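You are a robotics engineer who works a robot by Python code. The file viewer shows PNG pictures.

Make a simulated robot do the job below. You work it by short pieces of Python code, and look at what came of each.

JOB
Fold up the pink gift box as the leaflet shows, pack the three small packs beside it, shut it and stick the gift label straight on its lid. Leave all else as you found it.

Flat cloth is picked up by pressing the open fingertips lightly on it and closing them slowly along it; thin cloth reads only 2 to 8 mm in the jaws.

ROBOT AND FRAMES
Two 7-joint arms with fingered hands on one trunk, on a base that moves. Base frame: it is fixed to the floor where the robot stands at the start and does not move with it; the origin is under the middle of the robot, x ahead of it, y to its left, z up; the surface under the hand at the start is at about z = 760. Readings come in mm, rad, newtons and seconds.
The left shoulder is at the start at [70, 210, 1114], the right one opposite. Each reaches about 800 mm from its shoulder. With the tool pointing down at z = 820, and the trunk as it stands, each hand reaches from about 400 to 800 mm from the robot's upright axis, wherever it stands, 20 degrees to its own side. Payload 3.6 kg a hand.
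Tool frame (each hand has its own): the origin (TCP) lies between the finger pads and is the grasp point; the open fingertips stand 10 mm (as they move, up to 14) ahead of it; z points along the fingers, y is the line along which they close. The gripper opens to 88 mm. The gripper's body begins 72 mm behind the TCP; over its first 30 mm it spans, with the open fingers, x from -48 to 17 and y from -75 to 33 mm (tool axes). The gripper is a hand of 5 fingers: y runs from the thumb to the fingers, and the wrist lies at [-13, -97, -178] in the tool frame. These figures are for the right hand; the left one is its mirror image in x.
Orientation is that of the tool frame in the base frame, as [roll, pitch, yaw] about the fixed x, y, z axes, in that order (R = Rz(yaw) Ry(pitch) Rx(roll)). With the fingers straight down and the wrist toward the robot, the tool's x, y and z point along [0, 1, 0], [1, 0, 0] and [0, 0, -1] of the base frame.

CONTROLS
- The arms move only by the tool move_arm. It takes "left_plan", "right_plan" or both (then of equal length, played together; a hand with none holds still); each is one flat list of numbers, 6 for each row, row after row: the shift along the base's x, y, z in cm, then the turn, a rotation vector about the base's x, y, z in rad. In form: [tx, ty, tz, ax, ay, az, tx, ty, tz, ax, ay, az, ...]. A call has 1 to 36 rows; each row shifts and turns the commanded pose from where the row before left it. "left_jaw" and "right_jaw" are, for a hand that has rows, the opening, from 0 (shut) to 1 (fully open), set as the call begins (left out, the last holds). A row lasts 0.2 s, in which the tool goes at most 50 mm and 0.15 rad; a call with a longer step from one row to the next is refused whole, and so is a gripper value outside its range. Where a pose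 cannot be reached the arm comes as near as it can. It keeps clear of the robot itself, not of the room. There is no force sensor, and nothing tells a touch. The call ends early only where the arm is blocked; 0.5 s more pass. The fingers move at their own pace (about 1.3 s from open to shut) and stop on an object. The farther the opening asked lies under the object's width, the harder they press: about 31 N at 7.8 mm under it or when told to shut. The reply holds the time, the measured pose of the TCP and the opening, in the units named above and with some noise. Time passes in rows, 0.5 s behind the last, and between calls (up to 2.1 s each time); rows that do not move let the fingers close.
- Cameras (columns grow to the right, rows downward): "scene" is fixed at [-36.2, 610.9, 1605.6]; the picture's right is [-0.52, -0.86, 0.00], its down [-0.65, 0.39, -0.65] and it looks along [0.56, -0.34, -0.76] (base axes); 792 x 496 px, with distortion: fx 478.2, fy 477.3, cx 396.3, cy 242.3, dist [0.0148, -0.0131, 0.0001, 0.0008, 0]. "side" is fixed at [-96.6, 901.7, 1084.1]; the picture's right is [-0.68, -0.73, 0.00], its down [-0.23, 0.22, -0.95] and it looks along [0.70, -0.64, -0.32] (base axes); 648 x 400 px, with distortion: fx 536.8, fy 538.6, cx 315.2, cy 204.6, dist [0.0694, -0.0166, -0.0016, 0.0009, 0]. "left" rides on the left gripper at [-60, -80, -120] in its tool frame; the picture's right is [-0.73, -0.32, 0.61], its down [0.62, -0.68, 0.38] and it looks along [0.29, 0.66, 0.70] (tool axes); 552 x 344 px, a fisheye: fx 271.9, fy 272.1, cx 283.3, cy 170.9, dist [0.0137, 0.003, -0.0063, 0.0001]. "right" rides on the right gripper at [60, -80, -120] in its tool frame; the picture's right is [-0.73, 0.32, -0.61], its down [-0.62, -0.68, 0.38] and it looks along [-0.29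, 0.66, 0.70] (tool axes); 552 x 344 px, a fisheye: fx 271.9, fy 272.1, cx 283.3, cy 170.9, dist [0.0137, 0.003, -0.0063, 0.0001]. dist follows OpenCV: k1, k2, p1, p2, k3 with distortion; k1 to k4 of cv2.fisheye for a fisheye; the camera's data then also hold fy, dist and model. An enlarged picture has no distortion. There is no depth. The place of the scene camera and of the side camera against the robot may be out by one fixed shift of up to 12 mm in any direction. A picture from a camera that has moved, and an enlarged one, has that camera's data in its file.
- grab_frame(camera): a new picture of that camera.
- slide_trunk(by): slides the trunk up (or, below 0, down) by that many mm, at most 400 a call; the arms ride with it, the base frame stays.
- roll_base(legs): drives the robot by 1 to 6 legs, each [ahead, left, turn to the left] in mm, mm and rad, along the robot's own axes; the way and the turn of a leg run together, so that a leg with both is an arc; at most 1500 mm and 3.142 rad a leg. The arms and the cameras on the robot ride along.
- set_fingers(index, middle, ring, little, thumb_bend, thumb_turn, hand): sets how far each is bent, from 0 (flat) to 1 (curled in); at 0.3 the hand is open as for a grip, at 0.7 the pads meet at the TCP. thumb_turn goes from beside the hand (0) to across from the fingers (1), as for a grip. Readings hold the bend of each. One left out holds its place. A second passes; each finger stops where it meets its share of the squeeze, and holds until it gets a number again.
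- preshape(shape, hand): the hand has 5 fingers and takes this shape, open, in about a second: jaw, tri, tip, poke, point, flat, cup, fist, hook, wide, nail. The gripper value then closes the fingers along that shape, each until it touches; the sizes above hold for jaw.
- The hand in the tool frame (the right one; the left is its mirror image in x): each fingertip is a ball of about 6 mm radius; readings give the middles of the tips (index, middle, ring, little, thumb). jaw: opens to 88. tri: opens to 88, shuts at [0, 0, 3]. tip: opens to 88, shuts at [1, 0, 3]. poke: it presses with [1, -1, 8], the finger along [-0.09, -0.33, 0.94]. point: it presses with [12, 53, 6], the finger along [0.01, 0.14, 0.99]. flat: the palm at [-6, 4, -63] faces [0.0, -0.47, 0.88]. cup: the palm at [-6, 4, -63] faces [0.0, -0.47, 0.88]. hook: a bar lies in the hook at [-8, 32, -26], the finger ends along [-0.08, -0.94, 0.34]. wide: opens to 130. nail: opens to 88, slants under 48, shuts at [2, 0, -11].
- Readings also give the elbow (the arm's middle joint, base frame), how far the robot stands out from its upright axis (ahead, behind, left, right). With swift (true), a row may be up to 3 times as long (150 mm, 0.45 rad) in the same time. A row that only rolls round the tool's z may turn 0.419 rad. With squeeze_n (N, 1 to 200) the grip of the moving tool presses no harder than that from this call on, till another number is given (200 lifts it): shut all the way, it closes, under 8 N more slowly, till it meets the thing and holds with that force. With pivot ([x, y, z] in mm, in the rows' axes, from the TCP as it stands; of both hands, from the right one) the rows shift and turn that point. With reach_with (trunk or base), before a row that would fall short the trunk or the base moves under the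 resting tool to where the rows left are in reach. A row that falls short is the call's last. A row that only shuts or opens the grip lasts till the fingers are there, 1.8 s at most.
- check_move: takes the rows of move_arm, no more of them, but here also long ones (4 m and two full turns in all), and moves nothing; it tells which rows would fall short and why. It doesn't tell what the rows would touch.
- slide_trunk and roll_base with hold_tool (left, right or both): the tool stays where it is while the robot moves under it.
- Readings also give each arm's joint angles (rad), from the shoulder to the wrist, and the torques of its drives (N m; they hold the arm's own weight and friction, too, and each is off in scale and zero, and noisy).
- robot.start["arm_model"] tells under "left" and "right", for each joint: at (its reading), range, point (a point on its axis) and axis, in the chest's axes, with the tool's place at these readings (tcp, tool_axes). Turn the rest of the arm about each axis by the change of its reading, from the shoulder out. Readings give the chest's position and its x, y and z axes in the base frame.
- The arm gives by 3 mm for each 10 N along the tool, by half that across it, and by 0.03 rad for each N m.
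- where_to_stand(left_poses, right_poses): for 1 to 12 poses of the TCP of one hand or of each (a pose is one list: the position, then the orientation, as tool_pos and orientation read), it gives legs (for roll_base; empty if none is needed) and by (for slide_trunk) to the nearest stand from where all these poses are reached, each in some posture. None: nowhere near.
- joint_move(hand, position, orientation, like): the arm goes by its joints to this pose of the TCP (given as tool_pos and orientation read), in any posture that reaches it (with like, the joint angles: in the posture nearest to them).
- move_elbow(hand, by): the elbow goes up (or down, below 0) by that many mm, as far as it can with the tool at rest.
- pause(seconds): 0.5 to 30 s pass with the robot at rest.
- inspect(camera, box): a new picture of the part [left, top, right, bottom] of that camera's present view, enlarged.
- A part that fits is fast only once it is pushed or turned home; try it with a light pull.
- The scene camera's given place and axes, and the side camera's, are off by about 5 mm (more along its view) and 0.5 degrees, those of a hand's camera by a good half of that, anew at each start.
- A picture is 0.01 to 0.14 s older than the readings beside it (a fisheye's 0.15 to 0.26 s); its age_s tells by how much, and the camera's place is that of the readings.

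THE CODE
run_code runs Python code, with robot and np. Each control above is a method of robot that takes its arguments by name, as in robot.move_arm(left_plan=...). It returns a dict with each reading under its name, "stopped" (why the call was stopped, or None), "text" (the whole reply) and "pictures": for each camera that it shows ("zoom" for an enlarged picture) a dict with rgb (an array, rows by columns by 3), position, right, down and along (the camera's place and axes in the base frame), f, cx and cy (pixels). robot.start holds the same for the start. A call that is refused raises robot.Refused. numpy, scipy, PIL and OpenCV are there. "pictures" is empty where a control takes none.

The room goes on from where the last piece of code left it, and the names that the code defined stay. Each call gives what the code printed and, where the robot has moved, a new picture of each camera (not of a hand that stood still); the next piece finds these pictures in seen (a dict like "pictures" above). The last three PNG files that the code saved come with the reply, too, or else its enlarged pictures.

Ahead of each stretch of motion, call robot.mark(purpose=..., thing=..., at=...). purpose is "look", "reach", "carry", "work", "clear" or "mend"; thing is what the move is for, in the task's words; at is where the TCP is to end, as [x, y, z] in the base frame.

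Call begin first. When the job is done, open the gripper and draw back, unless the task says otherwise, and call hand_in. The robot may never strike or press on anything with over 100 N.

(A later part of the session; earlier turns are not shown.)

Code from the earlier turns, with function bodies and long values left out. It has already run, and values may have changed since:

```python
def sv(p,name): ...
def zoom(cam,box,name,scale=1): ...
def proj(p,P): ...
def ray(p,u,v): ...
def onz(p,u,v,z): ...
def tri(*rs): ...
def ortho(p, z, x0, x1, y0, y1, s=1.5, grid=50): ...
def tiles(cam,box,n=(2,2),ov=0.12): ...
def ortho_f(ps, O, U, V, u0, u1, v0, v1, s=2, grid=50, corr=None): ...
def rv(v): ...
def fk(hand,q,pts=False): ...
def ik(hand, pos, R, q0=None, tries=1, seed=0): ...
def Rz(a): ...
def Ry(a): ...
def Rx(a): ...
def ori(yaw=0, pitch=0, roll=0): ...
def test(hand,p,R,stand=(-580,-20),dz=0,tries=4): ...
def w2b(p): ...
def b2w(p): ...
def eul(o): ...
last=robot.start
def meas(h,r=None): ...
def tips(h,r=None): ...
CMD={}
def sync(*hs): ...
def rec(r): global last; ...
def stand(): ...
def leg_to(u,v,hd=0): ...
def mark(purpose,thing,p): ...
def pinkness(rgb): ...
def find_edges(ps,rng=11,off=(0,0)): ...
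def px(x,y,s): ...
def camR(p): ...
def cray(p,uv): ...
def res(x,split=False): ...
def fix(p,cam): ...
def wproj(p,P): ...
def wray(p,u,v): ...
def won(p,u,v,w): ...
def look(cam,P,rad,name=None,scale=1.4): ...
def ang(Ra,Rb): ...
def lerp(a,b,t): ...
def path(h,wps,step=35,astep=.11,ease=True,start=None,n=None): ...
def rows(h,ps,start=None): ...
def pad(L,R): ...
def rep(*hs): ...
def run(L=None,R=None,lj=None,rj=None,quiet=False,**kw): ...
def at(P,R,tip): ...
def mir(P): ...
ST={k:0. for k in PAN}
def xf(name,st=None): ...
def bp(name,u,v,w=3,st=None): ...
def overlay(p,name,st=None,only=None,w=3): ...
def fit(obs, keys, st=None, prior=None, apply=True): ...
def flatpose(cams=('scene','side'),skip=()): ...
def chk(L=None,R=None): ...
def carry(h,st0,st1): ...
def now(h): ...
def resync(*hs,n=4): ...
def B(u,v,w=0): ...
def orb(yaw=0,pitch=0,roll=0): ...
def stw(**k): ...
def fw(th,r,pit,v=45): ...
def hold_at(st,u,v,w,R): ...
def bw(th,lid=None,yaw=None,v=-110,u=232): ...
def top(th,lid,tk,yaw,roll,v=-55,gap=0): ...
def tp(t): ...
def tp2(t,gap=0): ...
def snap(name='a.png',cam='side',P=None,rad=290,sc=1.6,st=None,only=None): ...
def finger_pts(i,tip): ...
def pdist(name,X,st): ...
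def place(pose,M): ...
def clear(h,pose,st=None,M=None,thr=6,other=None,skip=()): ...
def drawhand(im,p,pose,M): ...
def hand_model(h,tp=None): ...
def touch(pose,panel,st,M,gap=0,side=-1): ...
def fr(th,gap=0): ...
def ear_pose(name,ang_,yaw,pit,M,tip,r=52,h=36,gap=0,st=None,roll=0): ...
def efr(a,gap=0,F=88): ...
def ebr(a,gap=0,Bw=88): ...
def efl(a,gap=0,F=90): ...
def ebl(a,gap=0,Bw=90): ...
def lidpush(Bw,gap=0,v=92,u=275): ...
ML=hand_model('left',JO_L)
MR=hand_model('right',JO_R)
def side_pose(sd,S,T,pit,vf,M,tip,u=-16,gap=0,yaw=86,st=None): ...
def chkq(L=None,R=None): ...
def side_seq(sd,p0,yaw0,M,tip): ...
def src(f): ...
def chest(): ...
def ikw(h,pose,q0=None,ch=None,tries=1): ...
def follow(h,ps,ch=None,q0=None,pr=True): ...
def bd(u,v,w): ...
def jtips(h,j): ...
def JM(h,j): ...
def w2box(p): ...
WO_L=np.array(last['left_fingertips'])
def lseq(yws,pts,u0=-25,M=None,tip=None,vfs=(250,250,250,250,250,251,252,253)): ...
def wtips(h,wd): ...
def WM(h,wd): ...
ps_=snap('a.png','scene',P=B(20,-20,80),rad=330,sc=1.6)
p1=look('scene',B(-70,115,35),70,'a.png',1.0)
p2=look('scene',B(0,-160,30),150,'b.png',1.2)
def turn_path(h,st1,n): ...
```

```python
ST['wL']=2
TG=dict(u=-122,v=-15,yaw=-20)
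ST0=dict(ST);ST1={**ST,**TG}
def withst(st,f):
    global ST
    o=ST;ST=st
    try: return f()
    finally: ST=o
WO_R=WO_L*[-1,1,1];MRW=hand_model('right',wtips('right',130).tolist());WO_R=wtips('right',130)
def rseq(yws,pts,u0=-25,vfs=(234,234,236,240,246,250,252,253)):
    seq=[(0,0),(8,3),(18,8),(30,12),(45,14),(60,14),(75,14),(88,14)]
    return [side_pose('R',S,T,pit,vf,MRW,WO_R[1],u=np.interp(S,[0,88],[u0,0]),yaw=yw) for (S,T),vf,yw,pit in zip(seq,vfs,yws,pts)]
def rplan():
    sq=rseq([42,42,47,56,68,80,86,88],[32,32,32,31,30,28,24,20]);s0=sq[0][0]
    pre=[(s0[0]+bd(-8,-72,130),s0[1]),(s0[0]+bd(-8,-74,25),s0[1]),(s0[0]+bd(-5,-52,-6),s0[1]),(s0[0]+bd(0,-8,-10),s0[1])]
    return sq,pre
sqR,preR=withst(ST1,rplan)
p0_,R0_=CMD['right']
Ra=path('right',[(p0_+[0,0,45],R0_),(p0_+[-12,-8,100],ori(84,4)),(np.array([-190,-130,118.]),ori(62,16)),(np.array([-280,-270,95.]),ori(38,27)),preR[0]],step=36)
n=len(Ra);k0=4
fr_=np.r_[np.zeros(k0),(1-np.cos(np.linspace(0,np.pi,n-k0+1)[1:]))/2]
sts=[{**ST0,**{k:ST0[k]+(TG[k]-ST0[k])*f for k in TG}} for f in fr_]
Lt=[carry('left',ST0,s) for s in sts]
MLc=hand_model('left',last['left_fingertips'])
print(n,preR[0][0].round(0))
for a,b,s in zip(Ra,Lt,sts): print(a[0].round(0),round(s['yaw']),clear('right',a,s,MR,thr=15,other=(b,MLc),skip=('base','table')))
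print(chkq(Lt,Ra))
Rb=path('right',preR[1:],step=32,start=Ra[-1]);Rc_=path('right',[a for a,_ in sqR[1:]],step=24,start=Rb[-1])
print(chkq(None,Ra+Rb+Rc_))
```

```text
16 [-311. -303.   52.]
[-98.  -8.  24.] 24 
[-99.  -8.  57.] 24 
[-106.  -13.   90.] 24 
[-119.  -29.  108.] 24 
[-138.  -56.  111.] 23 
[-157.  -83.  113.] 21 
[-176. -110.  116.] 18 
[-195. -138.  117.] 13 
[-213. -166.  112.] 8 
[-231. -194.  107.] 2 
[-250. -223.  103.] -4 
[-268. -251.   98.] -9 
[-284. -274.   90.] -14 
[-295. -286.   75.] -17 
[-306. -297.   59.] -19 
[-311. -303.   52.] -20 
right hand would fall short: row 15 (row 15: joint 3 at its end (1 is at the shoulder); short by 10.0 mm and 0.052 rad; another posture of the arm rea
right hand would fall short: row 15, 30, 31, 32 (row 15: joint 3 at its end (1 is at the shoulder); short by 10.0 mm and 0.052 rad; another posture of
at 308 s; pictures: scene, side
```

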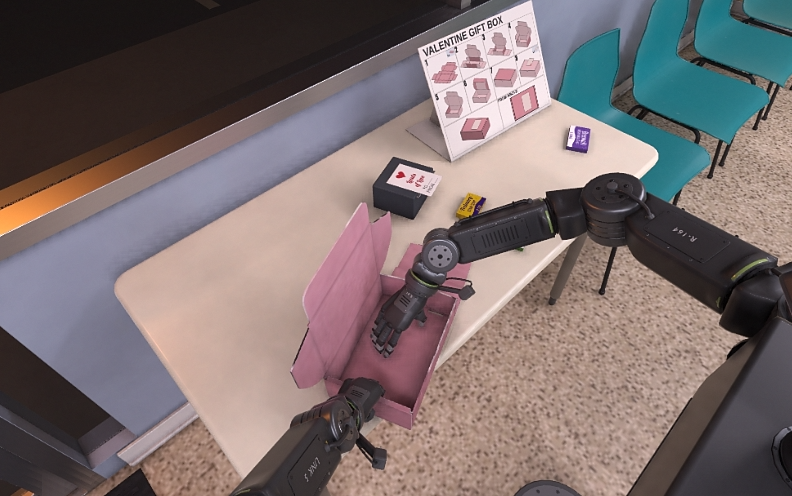

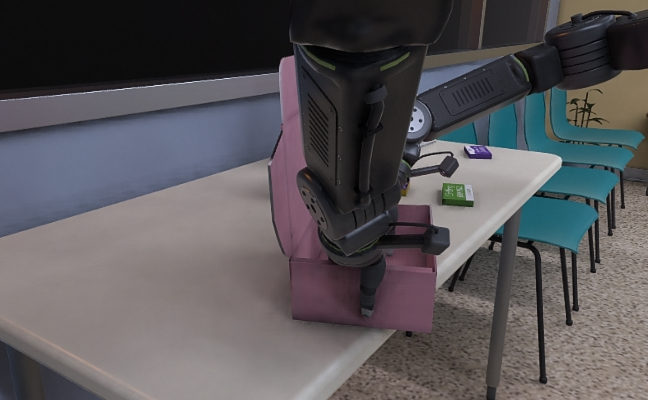

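```python
def rplan(yws=(42,42,47,56,68,80,86,88),pts=(32,32,32,31,30,28,24,20)):
    sq=rseq(yws,pts);s0=sq[0][0]
    pre=[(s0[0]+bd(-8,-72,130),s0[1]),(s0[0]+bd(-8,-74,25),s0[1]),(s0[0]+bd(-5,-52,-6),s0[1]),(s0[0]+bd(0,-8,-10),s0[1])]
    return sq,pre
for TG,via in [(dict(u=-110,v=-38,yaw=-24),(30,24)),(dict(u=-110,v=-38,yaw=-24),(40,22)),(dict(u=-115,v=-25,yaw=-22),(22,24)),(dict(u=-110,v=-10,yaw=-24),(22,24))]:
    ST1={**ST,**TG};sqR,preR=withst(ST1,rplan)
    Ra=path('right',[(p0_+[0,0,45],R0_),(p0_+[-12,-8,100],ori(84,4)),(np.array([-185,-135,118.]),ori(55,13)),(np.array([-270,-275,95.]),ori(*via)),preR[0]],step=36,astep=.125)
    Rb=path('right',preR[1:],step=32,start=Ra[-1]);Rc_=path('right',[a for a,_ in sqR[1:]],step=26,start=Rb[-1])
    print(TG,via,len(Ra),len(Rb),len(Rc_),chkq(None,Ra+Rb+Rc_))
```

```text
{'u': -110, 'v': -38, 'yaw': -24} (30, 24) 15 7 12 right hand would fall short: row 29, 31, 32, 33 (row 29: joint 7 at its end (1 is at the shoulder); short by 8.0 mm and 0.052 rad; another posture of 
{'u': -110, 'v': -38, 'yaw': -24} (40, 22) 17 7 12 right hand would fall short: row 16, 31, 33, 34, 35 (row 16: joint 3 at its end (1 is at the shoulder); short by 8.0 mm and 0.052 rad; another posture
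{'u': -115, 'v': -25, 'yaw': -22} (22, 24) 15 7 12 right hand would fall short: row 29, 30, 31 (row 29: joint 3, 7 at its end (1 is at the shoulder); short by 9.0 mm and 0.052 rad; another posture of t
{'u': -110, 'v': -10, 'yaw': -24} (22, 24) 15 7 12 right hand would fall short: row 30, 31, 32 (row 30: joint 3, 7 at its end (1 is at the shoulder); short by 9.0 mm and 0.052 rad; another posture of t
at 310 s; pictures: scene, side
```

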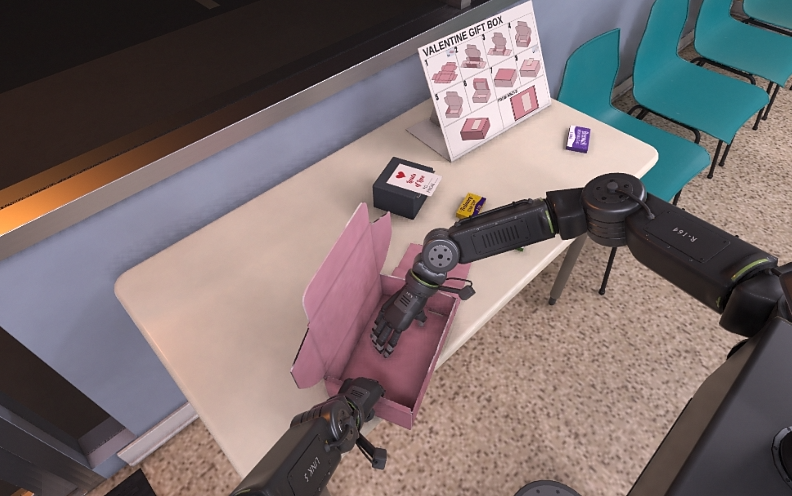

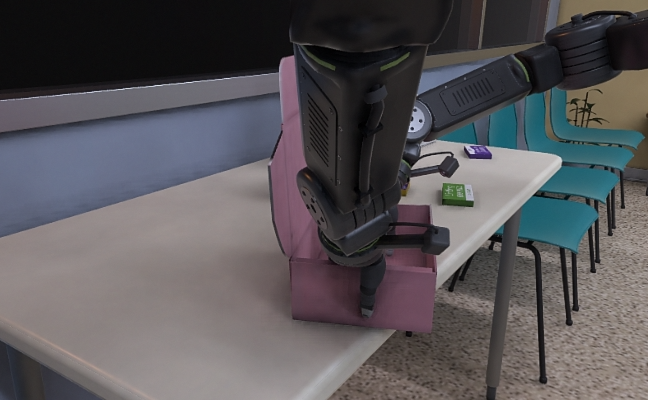

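```python
TG=dict(u=-115,v=-25,yaw=-22);ST1={**ST,**TG}
def tail():
    return [side_pose('R',90,T,pit,vf,WM('right',62),wtips('right',62)[1],u=2,yaw=89)[0] for T,pit,vf in [(43,17,251),(88,13,255)]]+[(B(-7,-100,48),orb(89,6)),(B(-7,-124,26),orb(89,2))]
tl_=withst(ST1,tail)
for yws,pts in [((42,42,47,56,68,80,86,88),(32,32,32,34,36,36,34,30)),
                ((42,42,50,62,76,86,88,88),(32,32,34,36,38,38,36,30)),
                ((42,42,42,44,50,60,74,86),(32,32,30,24,18,14,14,16)),
                ((42,42,42,46,54,66,78,86),(32,32,32,32,32,32,30,26)),
                ((42,42,52,66,80,88,88,88),(32,32,28,22,16,14,14,16))]:
    sqR,preR=withst(ST1,lambda:rplan(yws,pts))
    Ra=path('right',[(p0_+[0,0,45],R0_),(p0_+[-12,-8,100],ori(84,4)),(np.array([-185,-135,118.]),ori(55,13)),(np.array([-270,-275,95.]),ori(22,24)),preR[0]],step=70,astep=.25)
    Rb=path('right',preR[1:],step=50,start=Ra[-1]);Rc_=path('right',[a for a,_ in sqR[1:]],step=24,start=Rb[-1])
    print(yws,pts,len(Ra),len(Rb),len(Rc_),chkq(None,Ra+Rb+Rc_+tl_))
```

```text
(42, 42, 47, 56, 68, 80, 86, 88) (32, 32, 32, 34, 36, 36, 34, 30) 8 5 12 right hand would fall short: row 20, 21, 22, 23, 24, 25, 26, 27 (row 20: joint 7 at its end (1 is at the shoulder); short by 9.0 mm and 0.052 rad; ano
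(42, 42, 50, 62, 76, 86, 88, 88) (32, 32, 34, 36, 38, 38, 36, 30) 8 5 12 right hand would fall short: row 20, 21, 22, 23, 24, 25, 26, 27 (row 20: joint 3, 7 at its end (1 is at the shoulder); short by 17.0 mm and 0.122 rad;
(42, 42, 42, 44, 50, 60, 74, 86) (32, 32, 30, 24, 18, 14, 14, 16) 8 5 13 every row is in reach
(42, 42, 42, 46, 54, 66, 78, 86) (32, 32, 32, 32, 32, 32, 30, 26) 8 5 12 right hand would fall short: row 22, 23, 24, 25, 26 (row 22: joint 7 at its end (1 is at the shoulder); short by 7.0 mm and 0.052 rad; another posture
(42, 42, 52, 66, 80, 88, 88, 88) (32, 32, 28, 22, 16, 14, 14, 16) 8 5 14 right hand would fall short: row 20, 21, 22, 23, 24, 25, 26, 27, 28, 29, 30, 31 (row 20: joint 7 at its end (1 is at the shoulder); short by 14.0 mm a
at 313 s; pictures: scene, side
```

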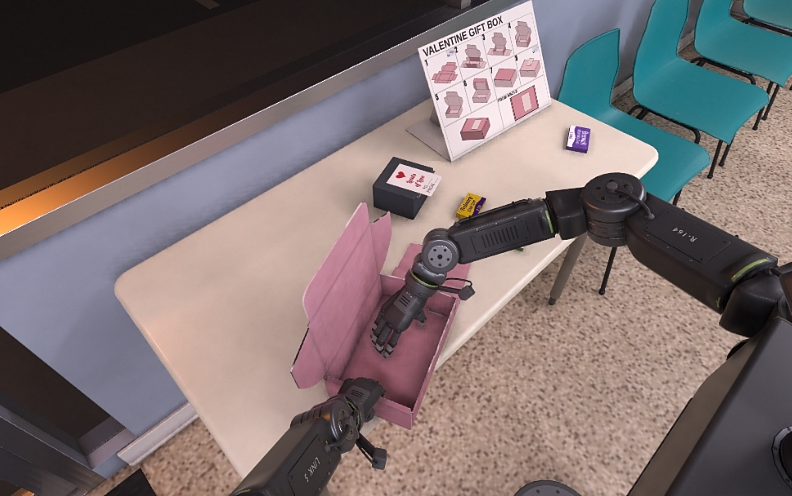

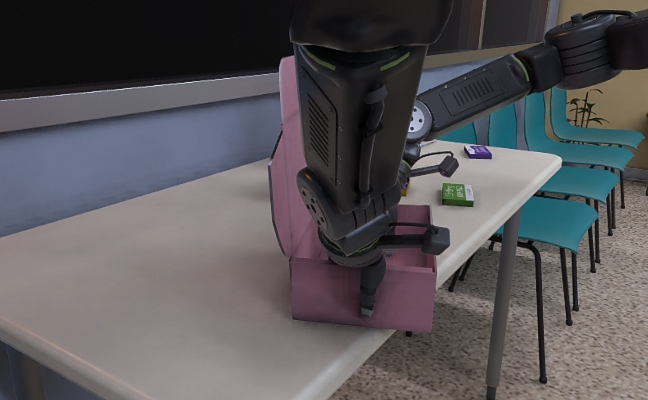

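```python
YWS,PTS_=(42,42,42,44,50,60,74,86),(32,32,30,24,18,14,14,16)
sqR,preR=withst(ST1,lambda:rplan(YWS,PTS_))
Ra=path('right',[(p0_+[0,0,45],R0_),(p0_+[-12,-8,100],ori(84,4)),(np.array([-185,-135,118.]),ori(55,13)),(np.array([-270,-275,95.]),ori(22,24)),preR[0]],step=34,astep=.115)
n=len(Ra);k0=4
fr_=np.r_[np.zeros(k0),(1-np.cos(np.linspace(0,np.pi,n-k0+1)[1:]))/2]
sts=[{**ST0,**{k:ST0[k]+(TG[k]-ST0[k])*f for k in TG}} for f in fr_]
Lt=[carry('left',ST0,s) for s in sts]
print([clear('right',a,s,MR,thr=15,other=(b,MLc),skip=('base','table')) for a,b,s in zip(Ra,Lt,sts)])
t=chkq(Lt,Ra);print(n,t)
if 'every' in t:
    mark('carry','pink gift box',Lt[-1][0])
    r=run(Lt,Ra)
    ST.update(TG)
    mark('reach','right side flap of the pink gift box',preR[-1][0])
    r=rec(robot.preshape(shape='wide',hand='right'));rep('right')
    ps_=snap('a.png','scene',P=B(0,-60,60),rad=330,sc=1.6)
    pr_=snap('c.png','right',P=B(0,-170,30),rad=260,sc=1.6)
```

```text
['', '', '', '', '', '', '', '', '', '', '', '', '', '', '', '']
16 every row is in reach
left pos [-71.3 100.4  24.8] err [-0.7 -1.2  0.8] aerr [0.  0.2 0.2] w 11.2 q [ 1.42  0.38 -1.9   0.89 -0.7   1.19  1.42] tq [13.17, -0.44, 3.59, -0.16, -0.07, -0.32, -0.06]
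   tips(tool) [[-6.3, 21.9, 3.7], [8.8, 18.8, 1.6], [23.4, 15.6, -2.7], [36.1, 17.7, -10.8], [-2.9, 4.8, 0.1]] bend [0.55, 0.59, 0.63, 0.61, 0.7, 1.0]
   tips(W) [[-85.0, 82.1, 21.9], [-69.8, 79.6, 23.9], [-54.9, 77.5, 28.0], [-43.7, 71.3, 36.1], [-75.7, 96.9, 24.9]]
right pos [-312.2 -310.9   50.1] err [ 2.2 -4.4 -1.4] aerr [-0.1 -0.1 -0.6] w 86.5 q [ 1.65  2.01 -2.58  2.36 -1.43 -0.33  2.33] tq [-1.14, -2.0, 3.59, 2.03, -0.13, -0.44, 0.07]
   tips(tool) [[5.1, 48.6, 1.8], [-8.9, 49.7, 3.3], [-23.6, 50.8, -0.4], [-35.8, 48.5, -15.6], [-0.4, -50.1, 0.5]] bend [0.3, 0.3, 0.3, 0.3, 0.33, 0.97]
   tips(W) [[-274.2, -292.0, 74.4], [-267.9, -304.6, 73.7], [-264.0, -318.8, 77.5], [-269.4, -333.7, 89.2], [-351.8, -325.4, 23.1]]
right pos [-312.1 -310.8   50.2] err [ 2.3 -4.3 -1.3] aerr [-0.1  0.  -0.5] w 129.4 q [ 1.64  2.01 -2.58  2.36 -1.43 -0.33  2.33] tq [-0.73, -1.66, 3.51, 2.08, -0.09, -0.46, 0.04]
   tips(tool) [[6.3, 70.2, -12.0], [-8.8, 69.9, -10.0], [-22.9, 70.0, -13.6], [-38.1, 64.6, -29.7], [0.0, -69.7, -12.6]] bend [0.14, 0.16, 0.13, 0.01, 0.0, 1.0]
   tips(W) [[-264.1, -287.0, 97.5], [-258.3, -301.0, 95.7], [-255.3, -314.9, 98.9], [-262.5, -333.6, 109.7], [-374.1, -332.9, 24.0]]
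at 320 s; pictures: scene, right, left, side, a.png, c.png
```

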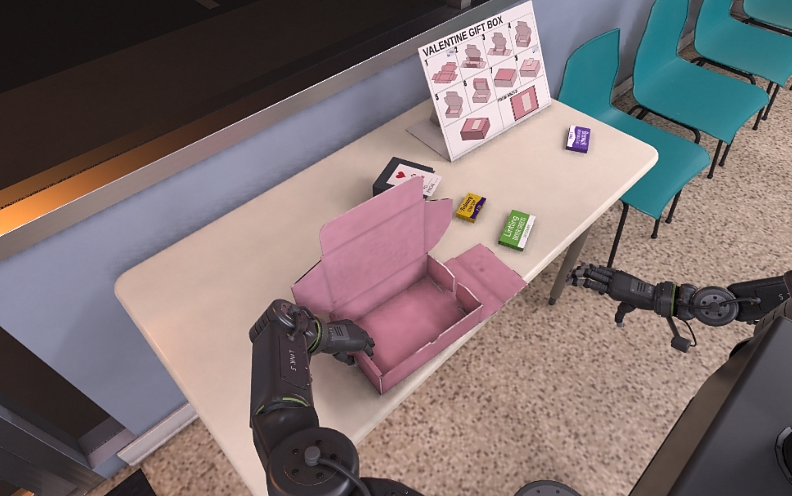

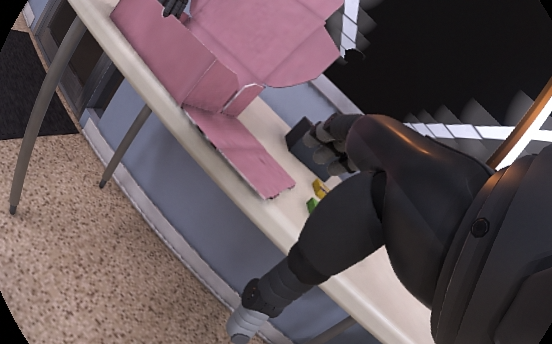

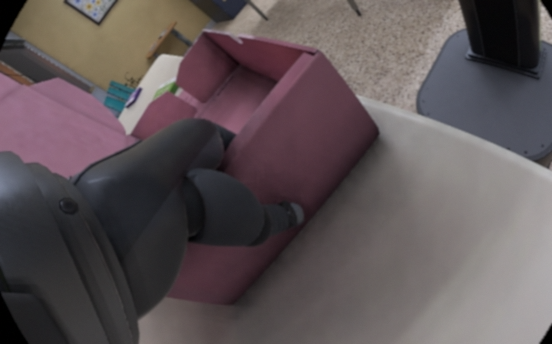

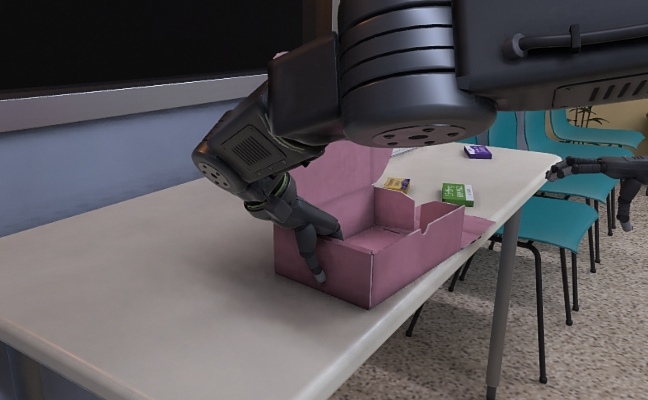

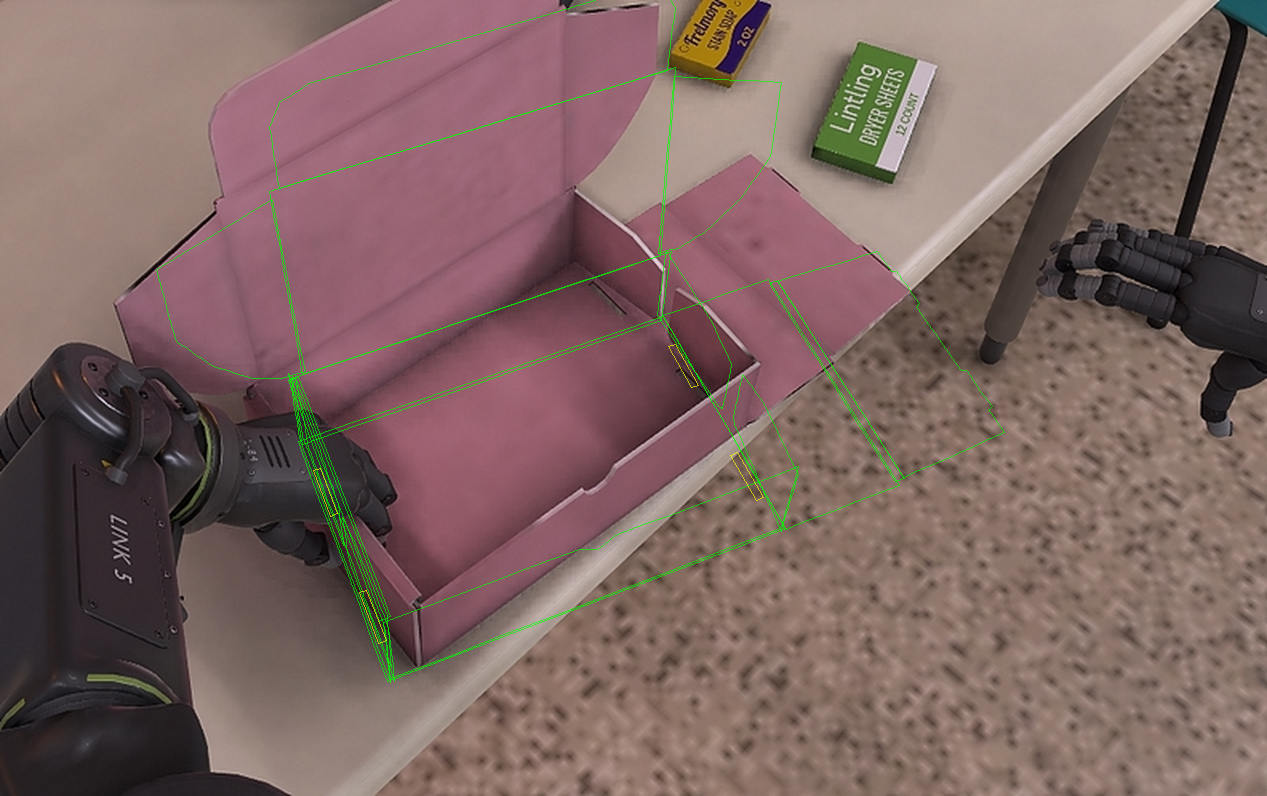

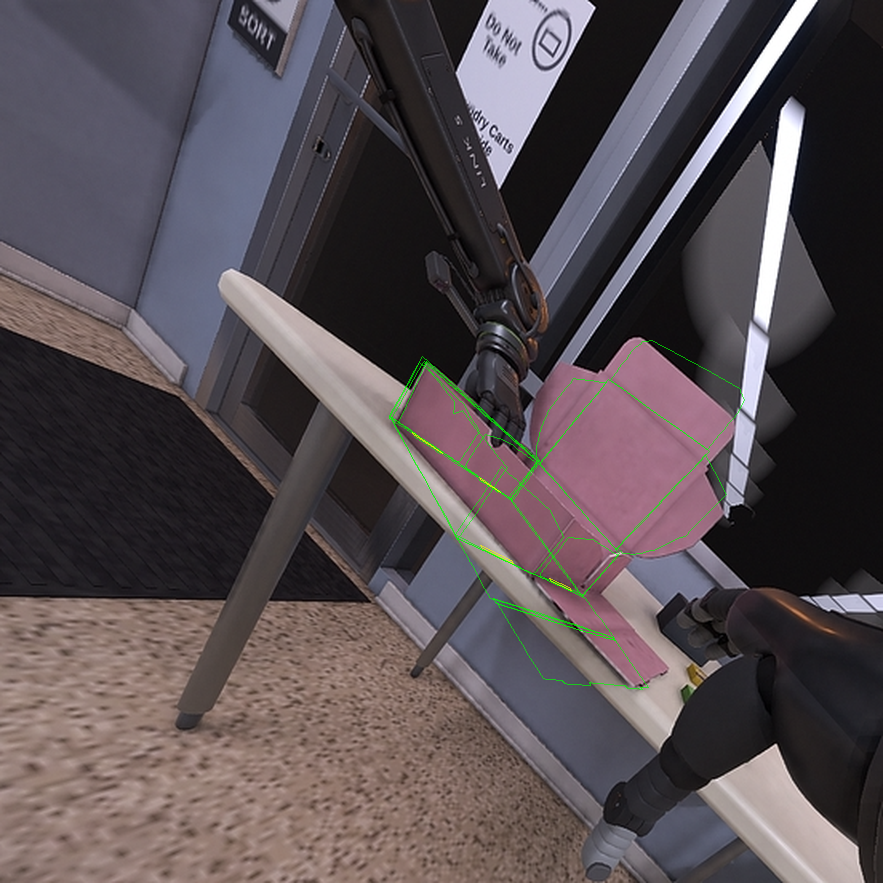

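```python
fit([(ps_,(418,665),'base',(-80,123,0.5)),(ps_,(750,154),'IR',(73,-274,3)),(ps_,(913,291),'IR',(-73,-274,3)),(ps_,(662,203),'SR',(80,-197,3))],['u','v','yaw'])
fit([(ps_,(757,364),'F',(-151,-119.5,0))],['F'])
overlay(ps_,'a.png')
print(w2box(meas('left')[0]).round(1))
for tgt in [(-115,-25,-22),(-125,-15,-20),(-130,-10,-18)]:
    print(tgt,chkq(turn_path('left',dict(zip(('u','v','yaw'),tgt)),8)))
```

```text
{'u': -81.4, 'v': -31.9, 'yaw': -6.3} res [0.7 1.4 1.3 1.1]
{'F': 90.9} res [0.7]
[ -4.3 132.6  24.8]
(-115, -25, -22) every row is in reach
(-125, -15, -20) every row is in reach
(-130, -10, -18) every row is in reach
at 320 s; pictures: scene, side, a.png
```

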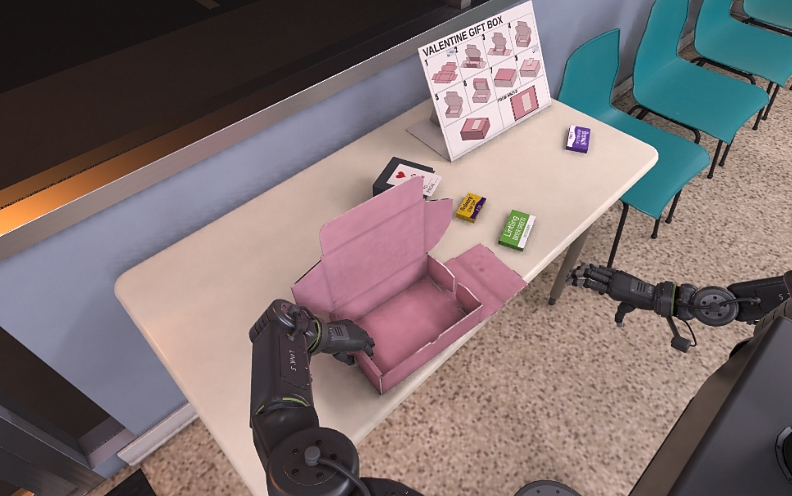

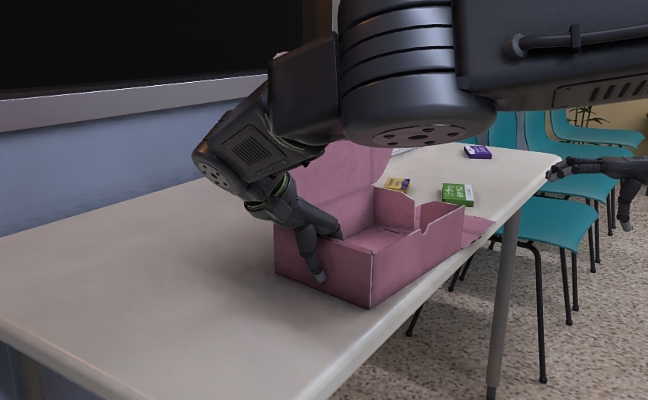

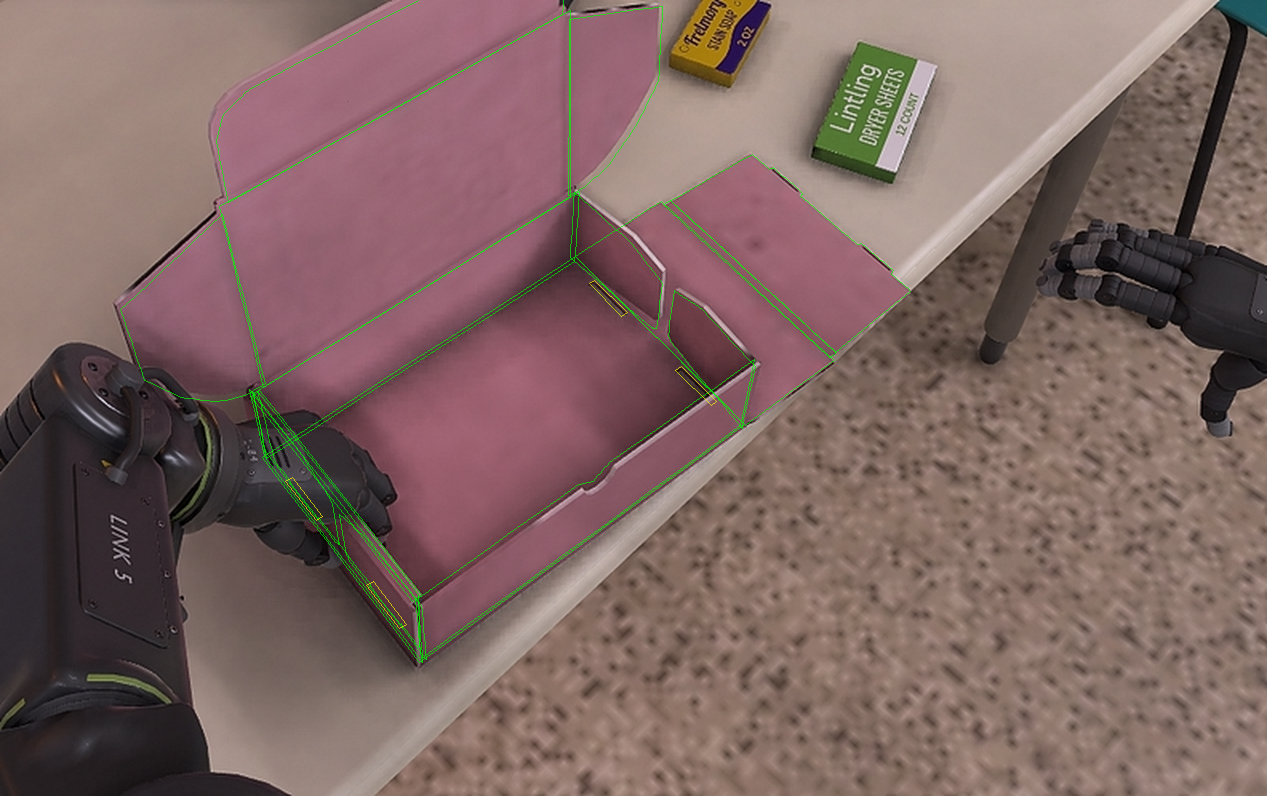

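```python
resync('right',n=2)
piv=B(0,119,0)
def st_piv(y): 
    c=piv-Rz(y)@np.array([0,119,0.]);return stw(u=c[0],v=c[1],yaw=y)
def hookpose(y,gap=0,w=52,hd=14,pit=24,vv=-72):
    s=st_piv(y);P=Rz(y)@np.array([-66,vv,w])+[s['u'],s['v'],0]
    p=at(P,ori(hd,pit),WO_R[1]);n=Rz(y)@np.array([1.,0,0])
    q=p[0]+n*25
    for _ in range(40):
        d=(pdist('F',place((q,p[1]),MRW),s)-MRW[0][:,3]).min()
        if d<.05:break
        q=q-n*d*.9
    return (q+n*gap,p[1]),s
h0,s0_=hookpose(ST['yaw'],12)
hs=[hookpose(y,-1.5,hd=hd) for y,hd in [(-10,12),(-16,9),(-22.5,6)]]
Rh=path('right',[(h0[0]+[-50,-70,42],ori(17,27)),(h0[0]+[0,-8,38],h0[1]),h0],step=34)
Rp_=path('right',[a for a,_ in hs],step=18,start=Rh[-1])
for p in Rh: print(p[0].round(0),clear('right',p,ST,MRW,thr=14))
for p,s in hs: print(p[0].round(0),clear('right',p,s,MRW,thr=14,other=(CMD['left'],MLc)))
ST1=st_piv(-22);sqR,preR=withst(ST1,lambda:rplan(YWS,PTS_))
Ro=path('right',[(Rp_[-1][0]+[5,-6,36],Rp_[-1][1]),(Rp_[-1][0]+[-25,-110,25],ori(14,28)),preR[0]]+preR[1:],step=50,start=Rp_[-1])
print(len(Rh),len(Rp_),len(Ro),chkq(None,Rh+Rp_+Ro))
```

```text
[-304. -297.   52.] 
[-288. -271.   52.] 
[-272. -245.   53.] 
[-255. -219.   54.] 
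[-239. -193.   55.] 
[-222. -167.   55.] 
[-203. -144.   53.] 
[-183. -120.   51.] 
[-179. -109.   28.] F:index1:9 F:palm:12 F:middle1:13 eFR:palm:14
[-179. -106.   13.] F:index1:-6 F:middle1:-2 F:ring1:-2 eFR:palm:1 eFR:little1:1 eFR:little2:5
[-204.  -98.   13.] F:index1:-8 F:index2:-5 F:ring1:-2 eFR:little1:1 eFR:little2:3 eFR:little3:8
[-223.  -86.   13.] F:index1:-8 F:index2:-5 F:ring1:-2 eFR:little1:1 eFR:little2:3 eFR:ring1:7
[-242.  -71.   13.] F:index1:-8 F:index2:-5 F:middle1:-2 eFR:little1:1 eFR:little2:3 eFR:ring1:4
10 6 11 every row is in reach
at 320 s; pictures: scene, side
```

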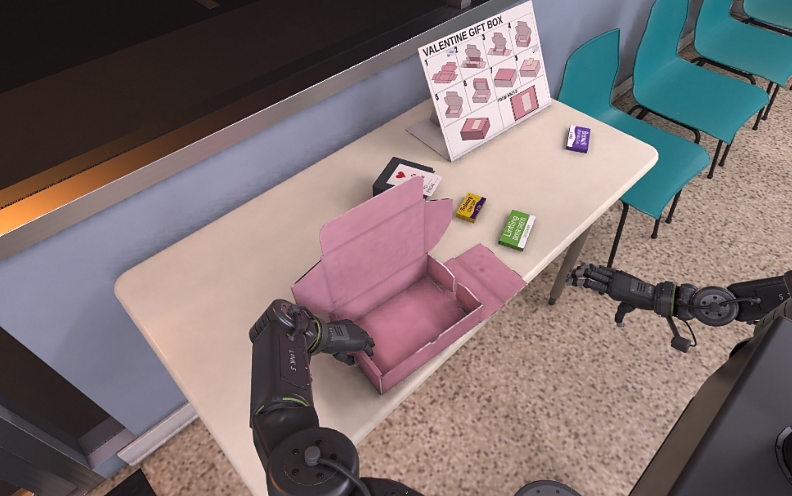

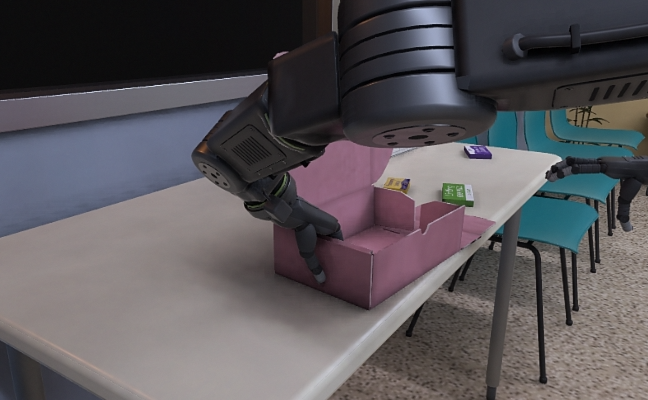

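```python
def hookpose(y,gap=0,w=56,hd=14,pit=12,vv=-66):
    s=st_piv(y);P=Rz(y)@np.array([-66,vv,w])+[s['u'],s['v'],0]
    p=at(P,ori(hd,pit),WO_R[1]);n=Rz(y)@np.array([1.,0,0])
    q=p[0]+n*14
    for _ in range(40):
        d=(pdist('F',place((q,p[1]),MRW),s)-MRW[0][:,3]).min()
        if d<.05:break
        q=q-n*d*.9
    return (q+n*gap,p[1]),s
h0,s0_=hookpose(ST['yaw'],11,hd=6)
hs=[hookpose(y,-2,hd=hd) for y,hd in [(-10,4),(-16,1),(-22.5,-2)]]
Rh=path('right',[(h0[0]+[-50,-70,40],ori(11,18)),(h0[0]+[0,-8,36],h0[1]),h0],step=34)
Rp_=path('right',[a for a,_ in hs],step=18,start=Rh[-1])
for p in Rh: print(p[0].round(0),clear('right',p,ST,MRW,thr=14))
for p,s in hs: print(p[0].round(0),clear('right',p,s,MRW,thr=14,other=(CMD['left'],MLc)))
Ro=path('right',[(Rp_[-1][0]+[5,-6,32],Rp_[-1][1]),(Rp_[-1][0]+[-25,-110,20],ori(10,24)),preR[0]]+preR[1:],step=50,start=Rp_[-1])
print(len(Rh),len(Rp_),len(Ro),chkq(None,Rh+Rp_+Ro))
```

```text
[-306. -296.   53.] 
[-293. -267.   57.] 
[-281. -239.   60.] 
[-269. -211.   64.] 
[-256. -182.   68.] 
[-242. -155.   70.] 
[-223. -131.   69.] 
[-203. -107.   67.] 
[-197.  -94.   46.] 
[-197.  -91.   30.] F:index1:4 F:index2:5 F:middle1:10
[-221.  -82.   30.] F:index2:-3 F:index1:1 F:index3:5
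[-239.  -69.   30.] F:index2:-3 F:index1:1 F:index3:5
[-256.  -53.   30.] F:index2:-4 F:index1:1 F:index3:4
10 5 12 right hand would fall short: row 3, 4, 5, 6, 16, 17 (row 3: joint 4 at its end (1 is at the shoulder); short by 16.0 mm and 0.035 rad; another posture
at 320 s; pictures: scene, side
```

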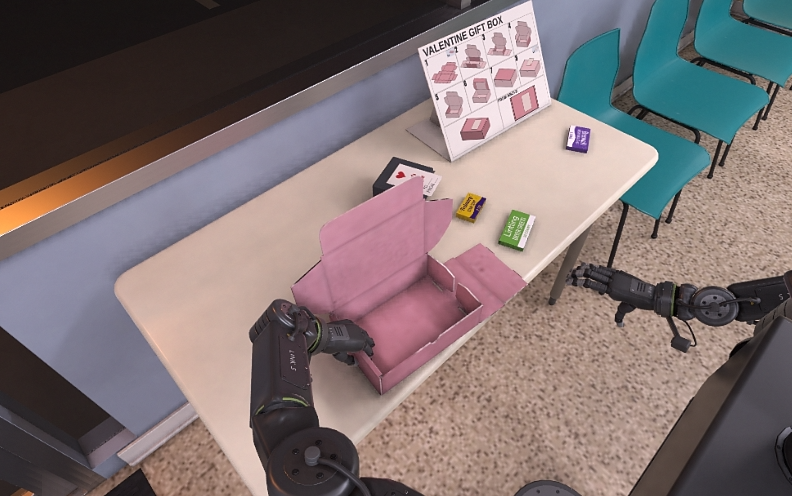

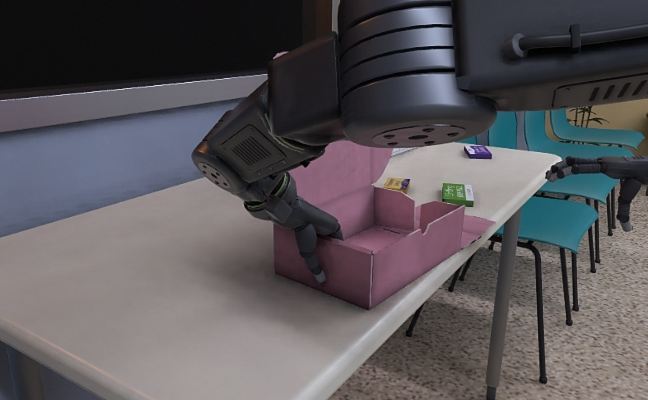

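```python
kw=dict(w=61,pit=21,vv=-64)
h0,s0_=hookpose(ST['yaw'],14,hd=12,**kw)
hs=[hookpose(y,-2,hd=hd,**kw) for y,hd in [(-10,10),(-16,8),(-22.5,6)]]
Rh=path('right',[(h0[0]+[-45,-70,36],ori(17,26)),(h0[0]+[0,-8,32],h0[1]),h0],step=34)
Rp_=path('right',[a for a,_ in hs],step=18,start=Rh[-1])
print([clear('right',p,ST,MRW,thr=12) for p in Rh])
for p,s in hs: print(p[0].round(0),(p[0]+p[1]@WO_R[0]).round(0),clear('right',p,s,MRW,thr=14,other=(CMD['left'],MLc)))
Ro=path('right',[(Rp_[-1][0]+[5,-6,30],ori(8,25)),(Rp_[-1][0]+[-25,-110,20],ori(14,30)),preR[0]]+preR[1:],step=50,start=Rp_[-1])
t=chkq(None,Rh+Rp_+Ro);print(len(Rh),len(Rp_),len(Ro),t)
if 'every' in t:
    mark('mend','pink gift box, turned too little',Rp_[-1][0])
    r=run(None,Rh+Rp_)
    ST.update({k:st_piv(-22)[k] for k in ('u','v','yaw')})
    ps_=snap('a.png','scene',P=B(0,-60,60),rad=330,sc=1.6)
```

```text
['', '', '', '', '', '', '', '', '', 'F:index1:3 F:index2:5 F:middle1:9']
[-216.  -86.   25.] [-156.  -71.   62.] F:index2:-4 F:index3:3 F:index1:3
[-234.  -74.   25.] [-173.  -61.   62.] F:index2:-4 F:index3:2 F:index1:3
[-251.  -60.   25.] [-190.  -48.   62.] F:index2:-4 F:index3:1 F:index1:3 eFR:little1:14
10 6 11 right hand would fall short: row 20, 21, 22 (row 20: joint 4 at its end (1 is at the shoulder); short by 50.0 mm and 0.052 rad; another posture of the
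at 320 s; pictures: scene, side
```

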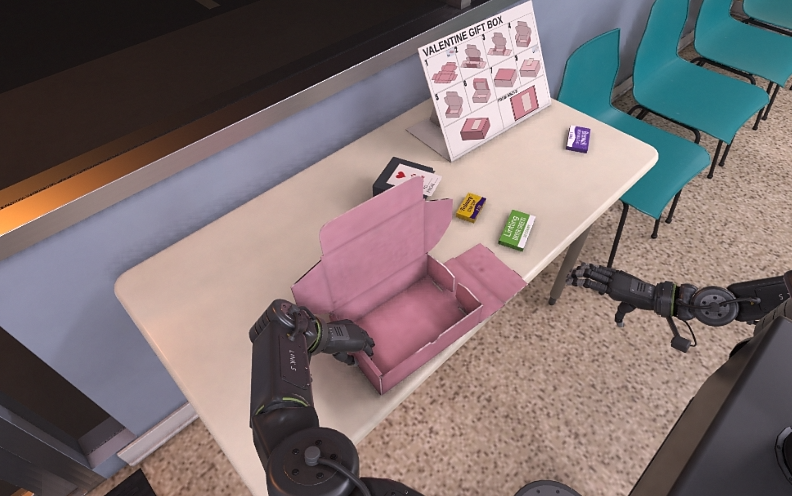

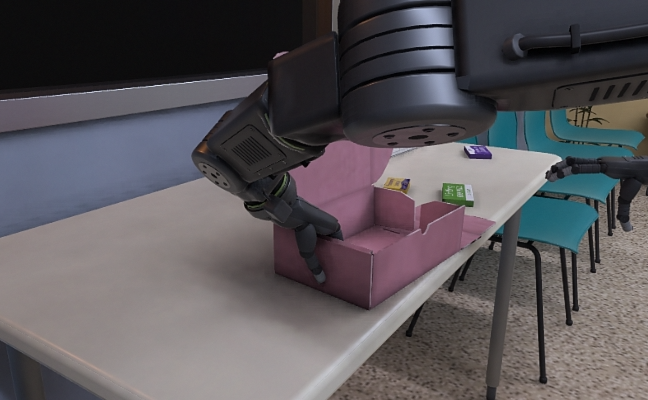

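```python
Ro=path('right',[(Rp_[-1][0]+[8,-6,18],ori(10,31)),(Rp_[-1][0]+[-5,-110,5],ori(18,38)),(preR[0][0]+[10,0,-25],ori(22,36))]+preR[1:],step=50,start=Rp_[-1])
t=chkq(None,Rh+Rp_+Ro);print(len(Rh),len(Rp_),len(Ro),t)
t=chkq(None,Rh+Rp_);print(t)
if 'every' in t:
    mark('mend','pink gift box, turned too little',Rp_[-1][0])
    r=run(None,Rh+Rp_)
    ST.update({k:st_piv(-22)[k] for k in ('u','v','yaw')})
    ps_=snap('a.png','scene',P=B(0,-60,60),rad=330,sc=1.6)
```

```text
10 6 11 every row is in reach
every row is in reach
right pos [-249.4  -58.6   25.1] err [ 1.8  1.  -0.2] aerr [ 0.5  0.3 -0.2] w 130.1 q [ 0.18  0.56 -1.08  2.35 -0.46 -1.42  1.09] tq [1.5, 0.45, 0.32, 2.39, 0.64, -0.03, -0.09]
   tips(tool) [[4.8, 73.0, -13.9], [-8.5, 70.8, -10.8], [-22.5, 70.7, -13.1], [-39.5, 66.9, -33.1], [0.2, -70.6, -13.4]] bend [0.1, 0.15, 0.12, 0.0, 0.0, 1.0]
   tips(W) [[-186.8, -47.8, 64.0], [-186.5, -61.1, 60.2], [-186.0, -75.1, 62.2], [-194.8, -93.3, 79.4], [-319.9, -65.4, 12.7]]
at 324 s; pictures: scene, right, side, a.png
```

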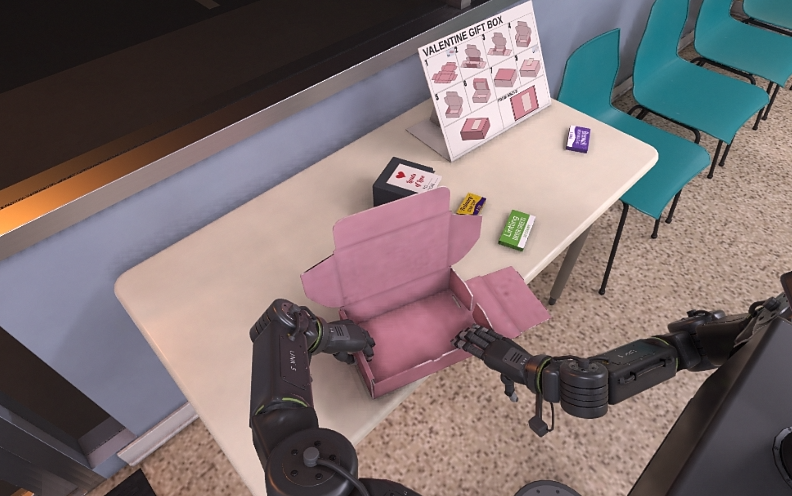

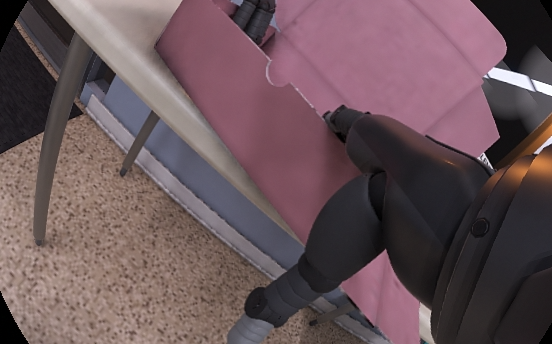

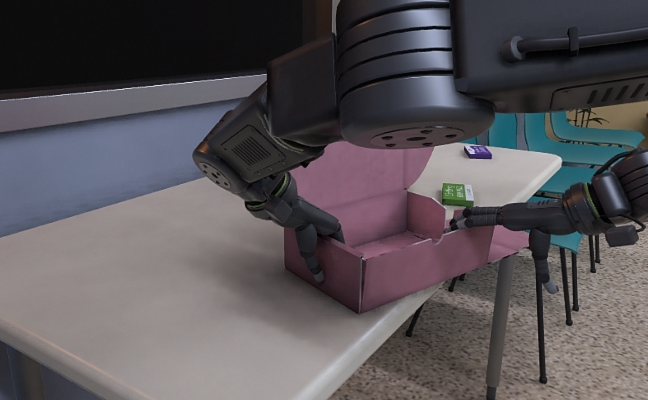

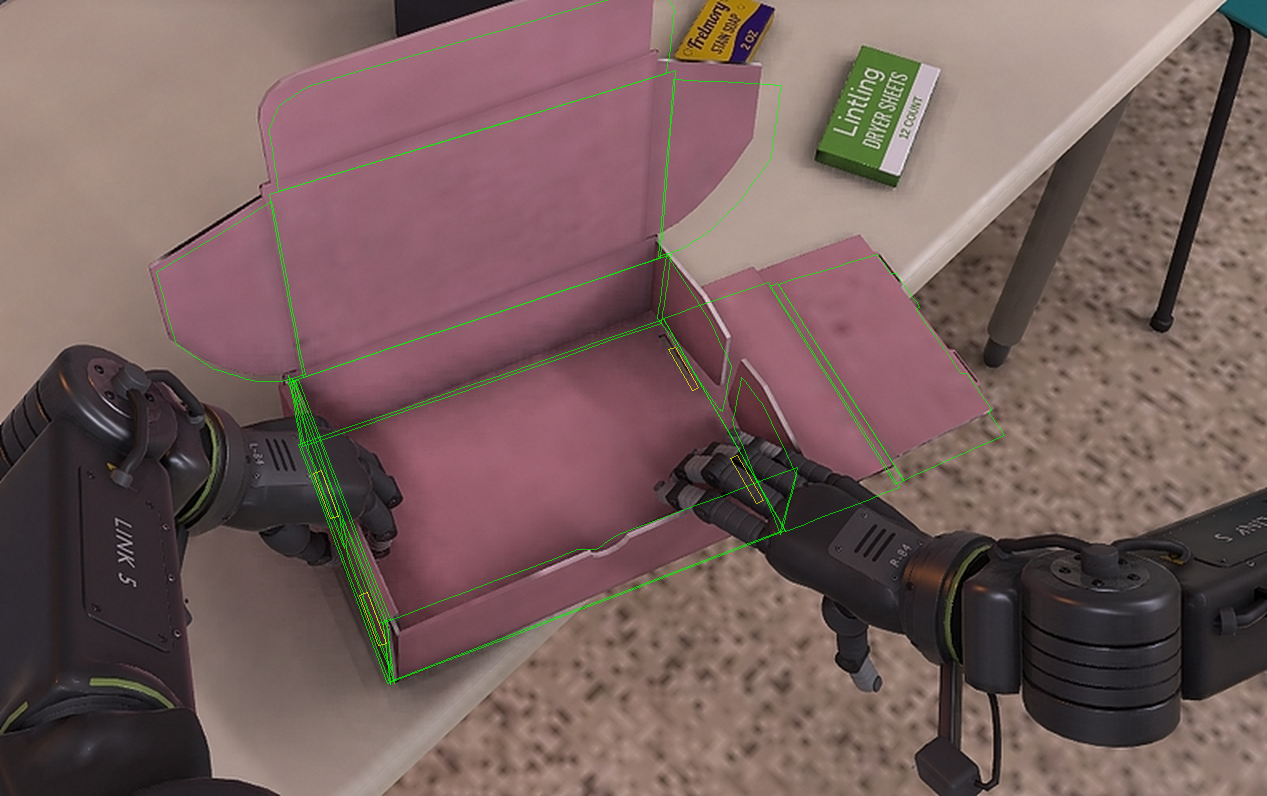

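```python
fit([(ps_,(395,681),'base',(-80,123,0.5)),(ps_,(861,235),'IR',(73,-274,3)),(ps_,(991,410),'IR',(-73,-274,3)),(ps_,(754,267),'SR',(80,-197,3))],['u','v','yaw'])
def lhold(): return (B(-6,38,6.8),orb(-72,1,0))
HL=lhold();pL,RL=CMD['left']
La=[CMD['left']]*2+path('left',[(pL+[0,0,45]+bd(0,-6,0),RL),(B(-7,105,92),orb(-86,2)),(B(-6,52,88),orb(-76,1)),(B(-6,38,55),HL[1]),(B(-6,38,22),HL[1])],step=32)+[(B(-6,38,12),HL[1]),HL]
for p in La: print(w2box(p[0]).round(0),clear('left',p,ST,ML,thr=10,skip=('base','table')))
sqR,preR=rplan(YWS,PTS_)
pR,RR=CMD['right']
Ro=[CMD['right']]*3+path('right',[(pR+[9,-4,18],ori(10,31)),(pR+[-3,-110,5],ori(18,38)),(preR[0][0]+[10,0,-25],ori(22,36))]+preR[1:],step=36)
print([clear('right',p,ST,MRW,thr=10) for p in Ro])
print(len(La),len(Ro),chkq(La,Ro))
Rc_=path('right',[a for a,_ in sqR[1:]],step=24,start=Ro[-1])
print(chkq(None,Ro[2::2]+[Ro[-1]]+Rc_+tail()))
```

```text
{'u': -107.4, 'v': -27.5, 'yaw': -19.6} res [1.3 0.3 1.4 0.4]
[ -9. 134.  24.] eBL:little1:9 SL:palm:2 SL:little1:3 SL:index1:4 PL:index1:-0 PL:little1:0 PL:palm:1 IL:index1:-1 IL:little1:0 IL:ring1:2
[ -9. 134.  24.] eBL:little1:9 SL:palm:2 SL:little1:3 SL:index1:4 PL:index1:-0 PL:little1:0 PL:palm:1 IL:index1:-1 IL:little1:0 IL:ring1:2
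[ -9. 132.  38.] PL:index1:9 IL:index1:9
[ -9. 128.  66.] 
[ -7. 110.  87.] 
[-7. 83. 90.] SL:thumb3:8 PL:thumb3:9
[-6. 55. 88.] PL:thumb3:9 IL:thumb3:8
[-6. 42. 64.] 
[-6. 38. 36.] 
[-6. 38. 22.] 
[-6. 38. 12.] 
[-6. 38.  7.] 
['F:index2:-7 F:index3:-6 F:middle2:-0', 'F:index2:-7 F:index3:-6 F:middle2:-0', 'F:index2:-7 F:index3:-6 F:middle2:-0', 'F:index3:-3 F:index2:-1 F:middle3:5', 'F:index3:9', '', '', '', '', '', '', '', '', '', '', '', 'IR:middle1:8 IR:middle2:8', '']
12 18 every row is in reach
every row is in reach
at 324 s; pictures: scene, side
```

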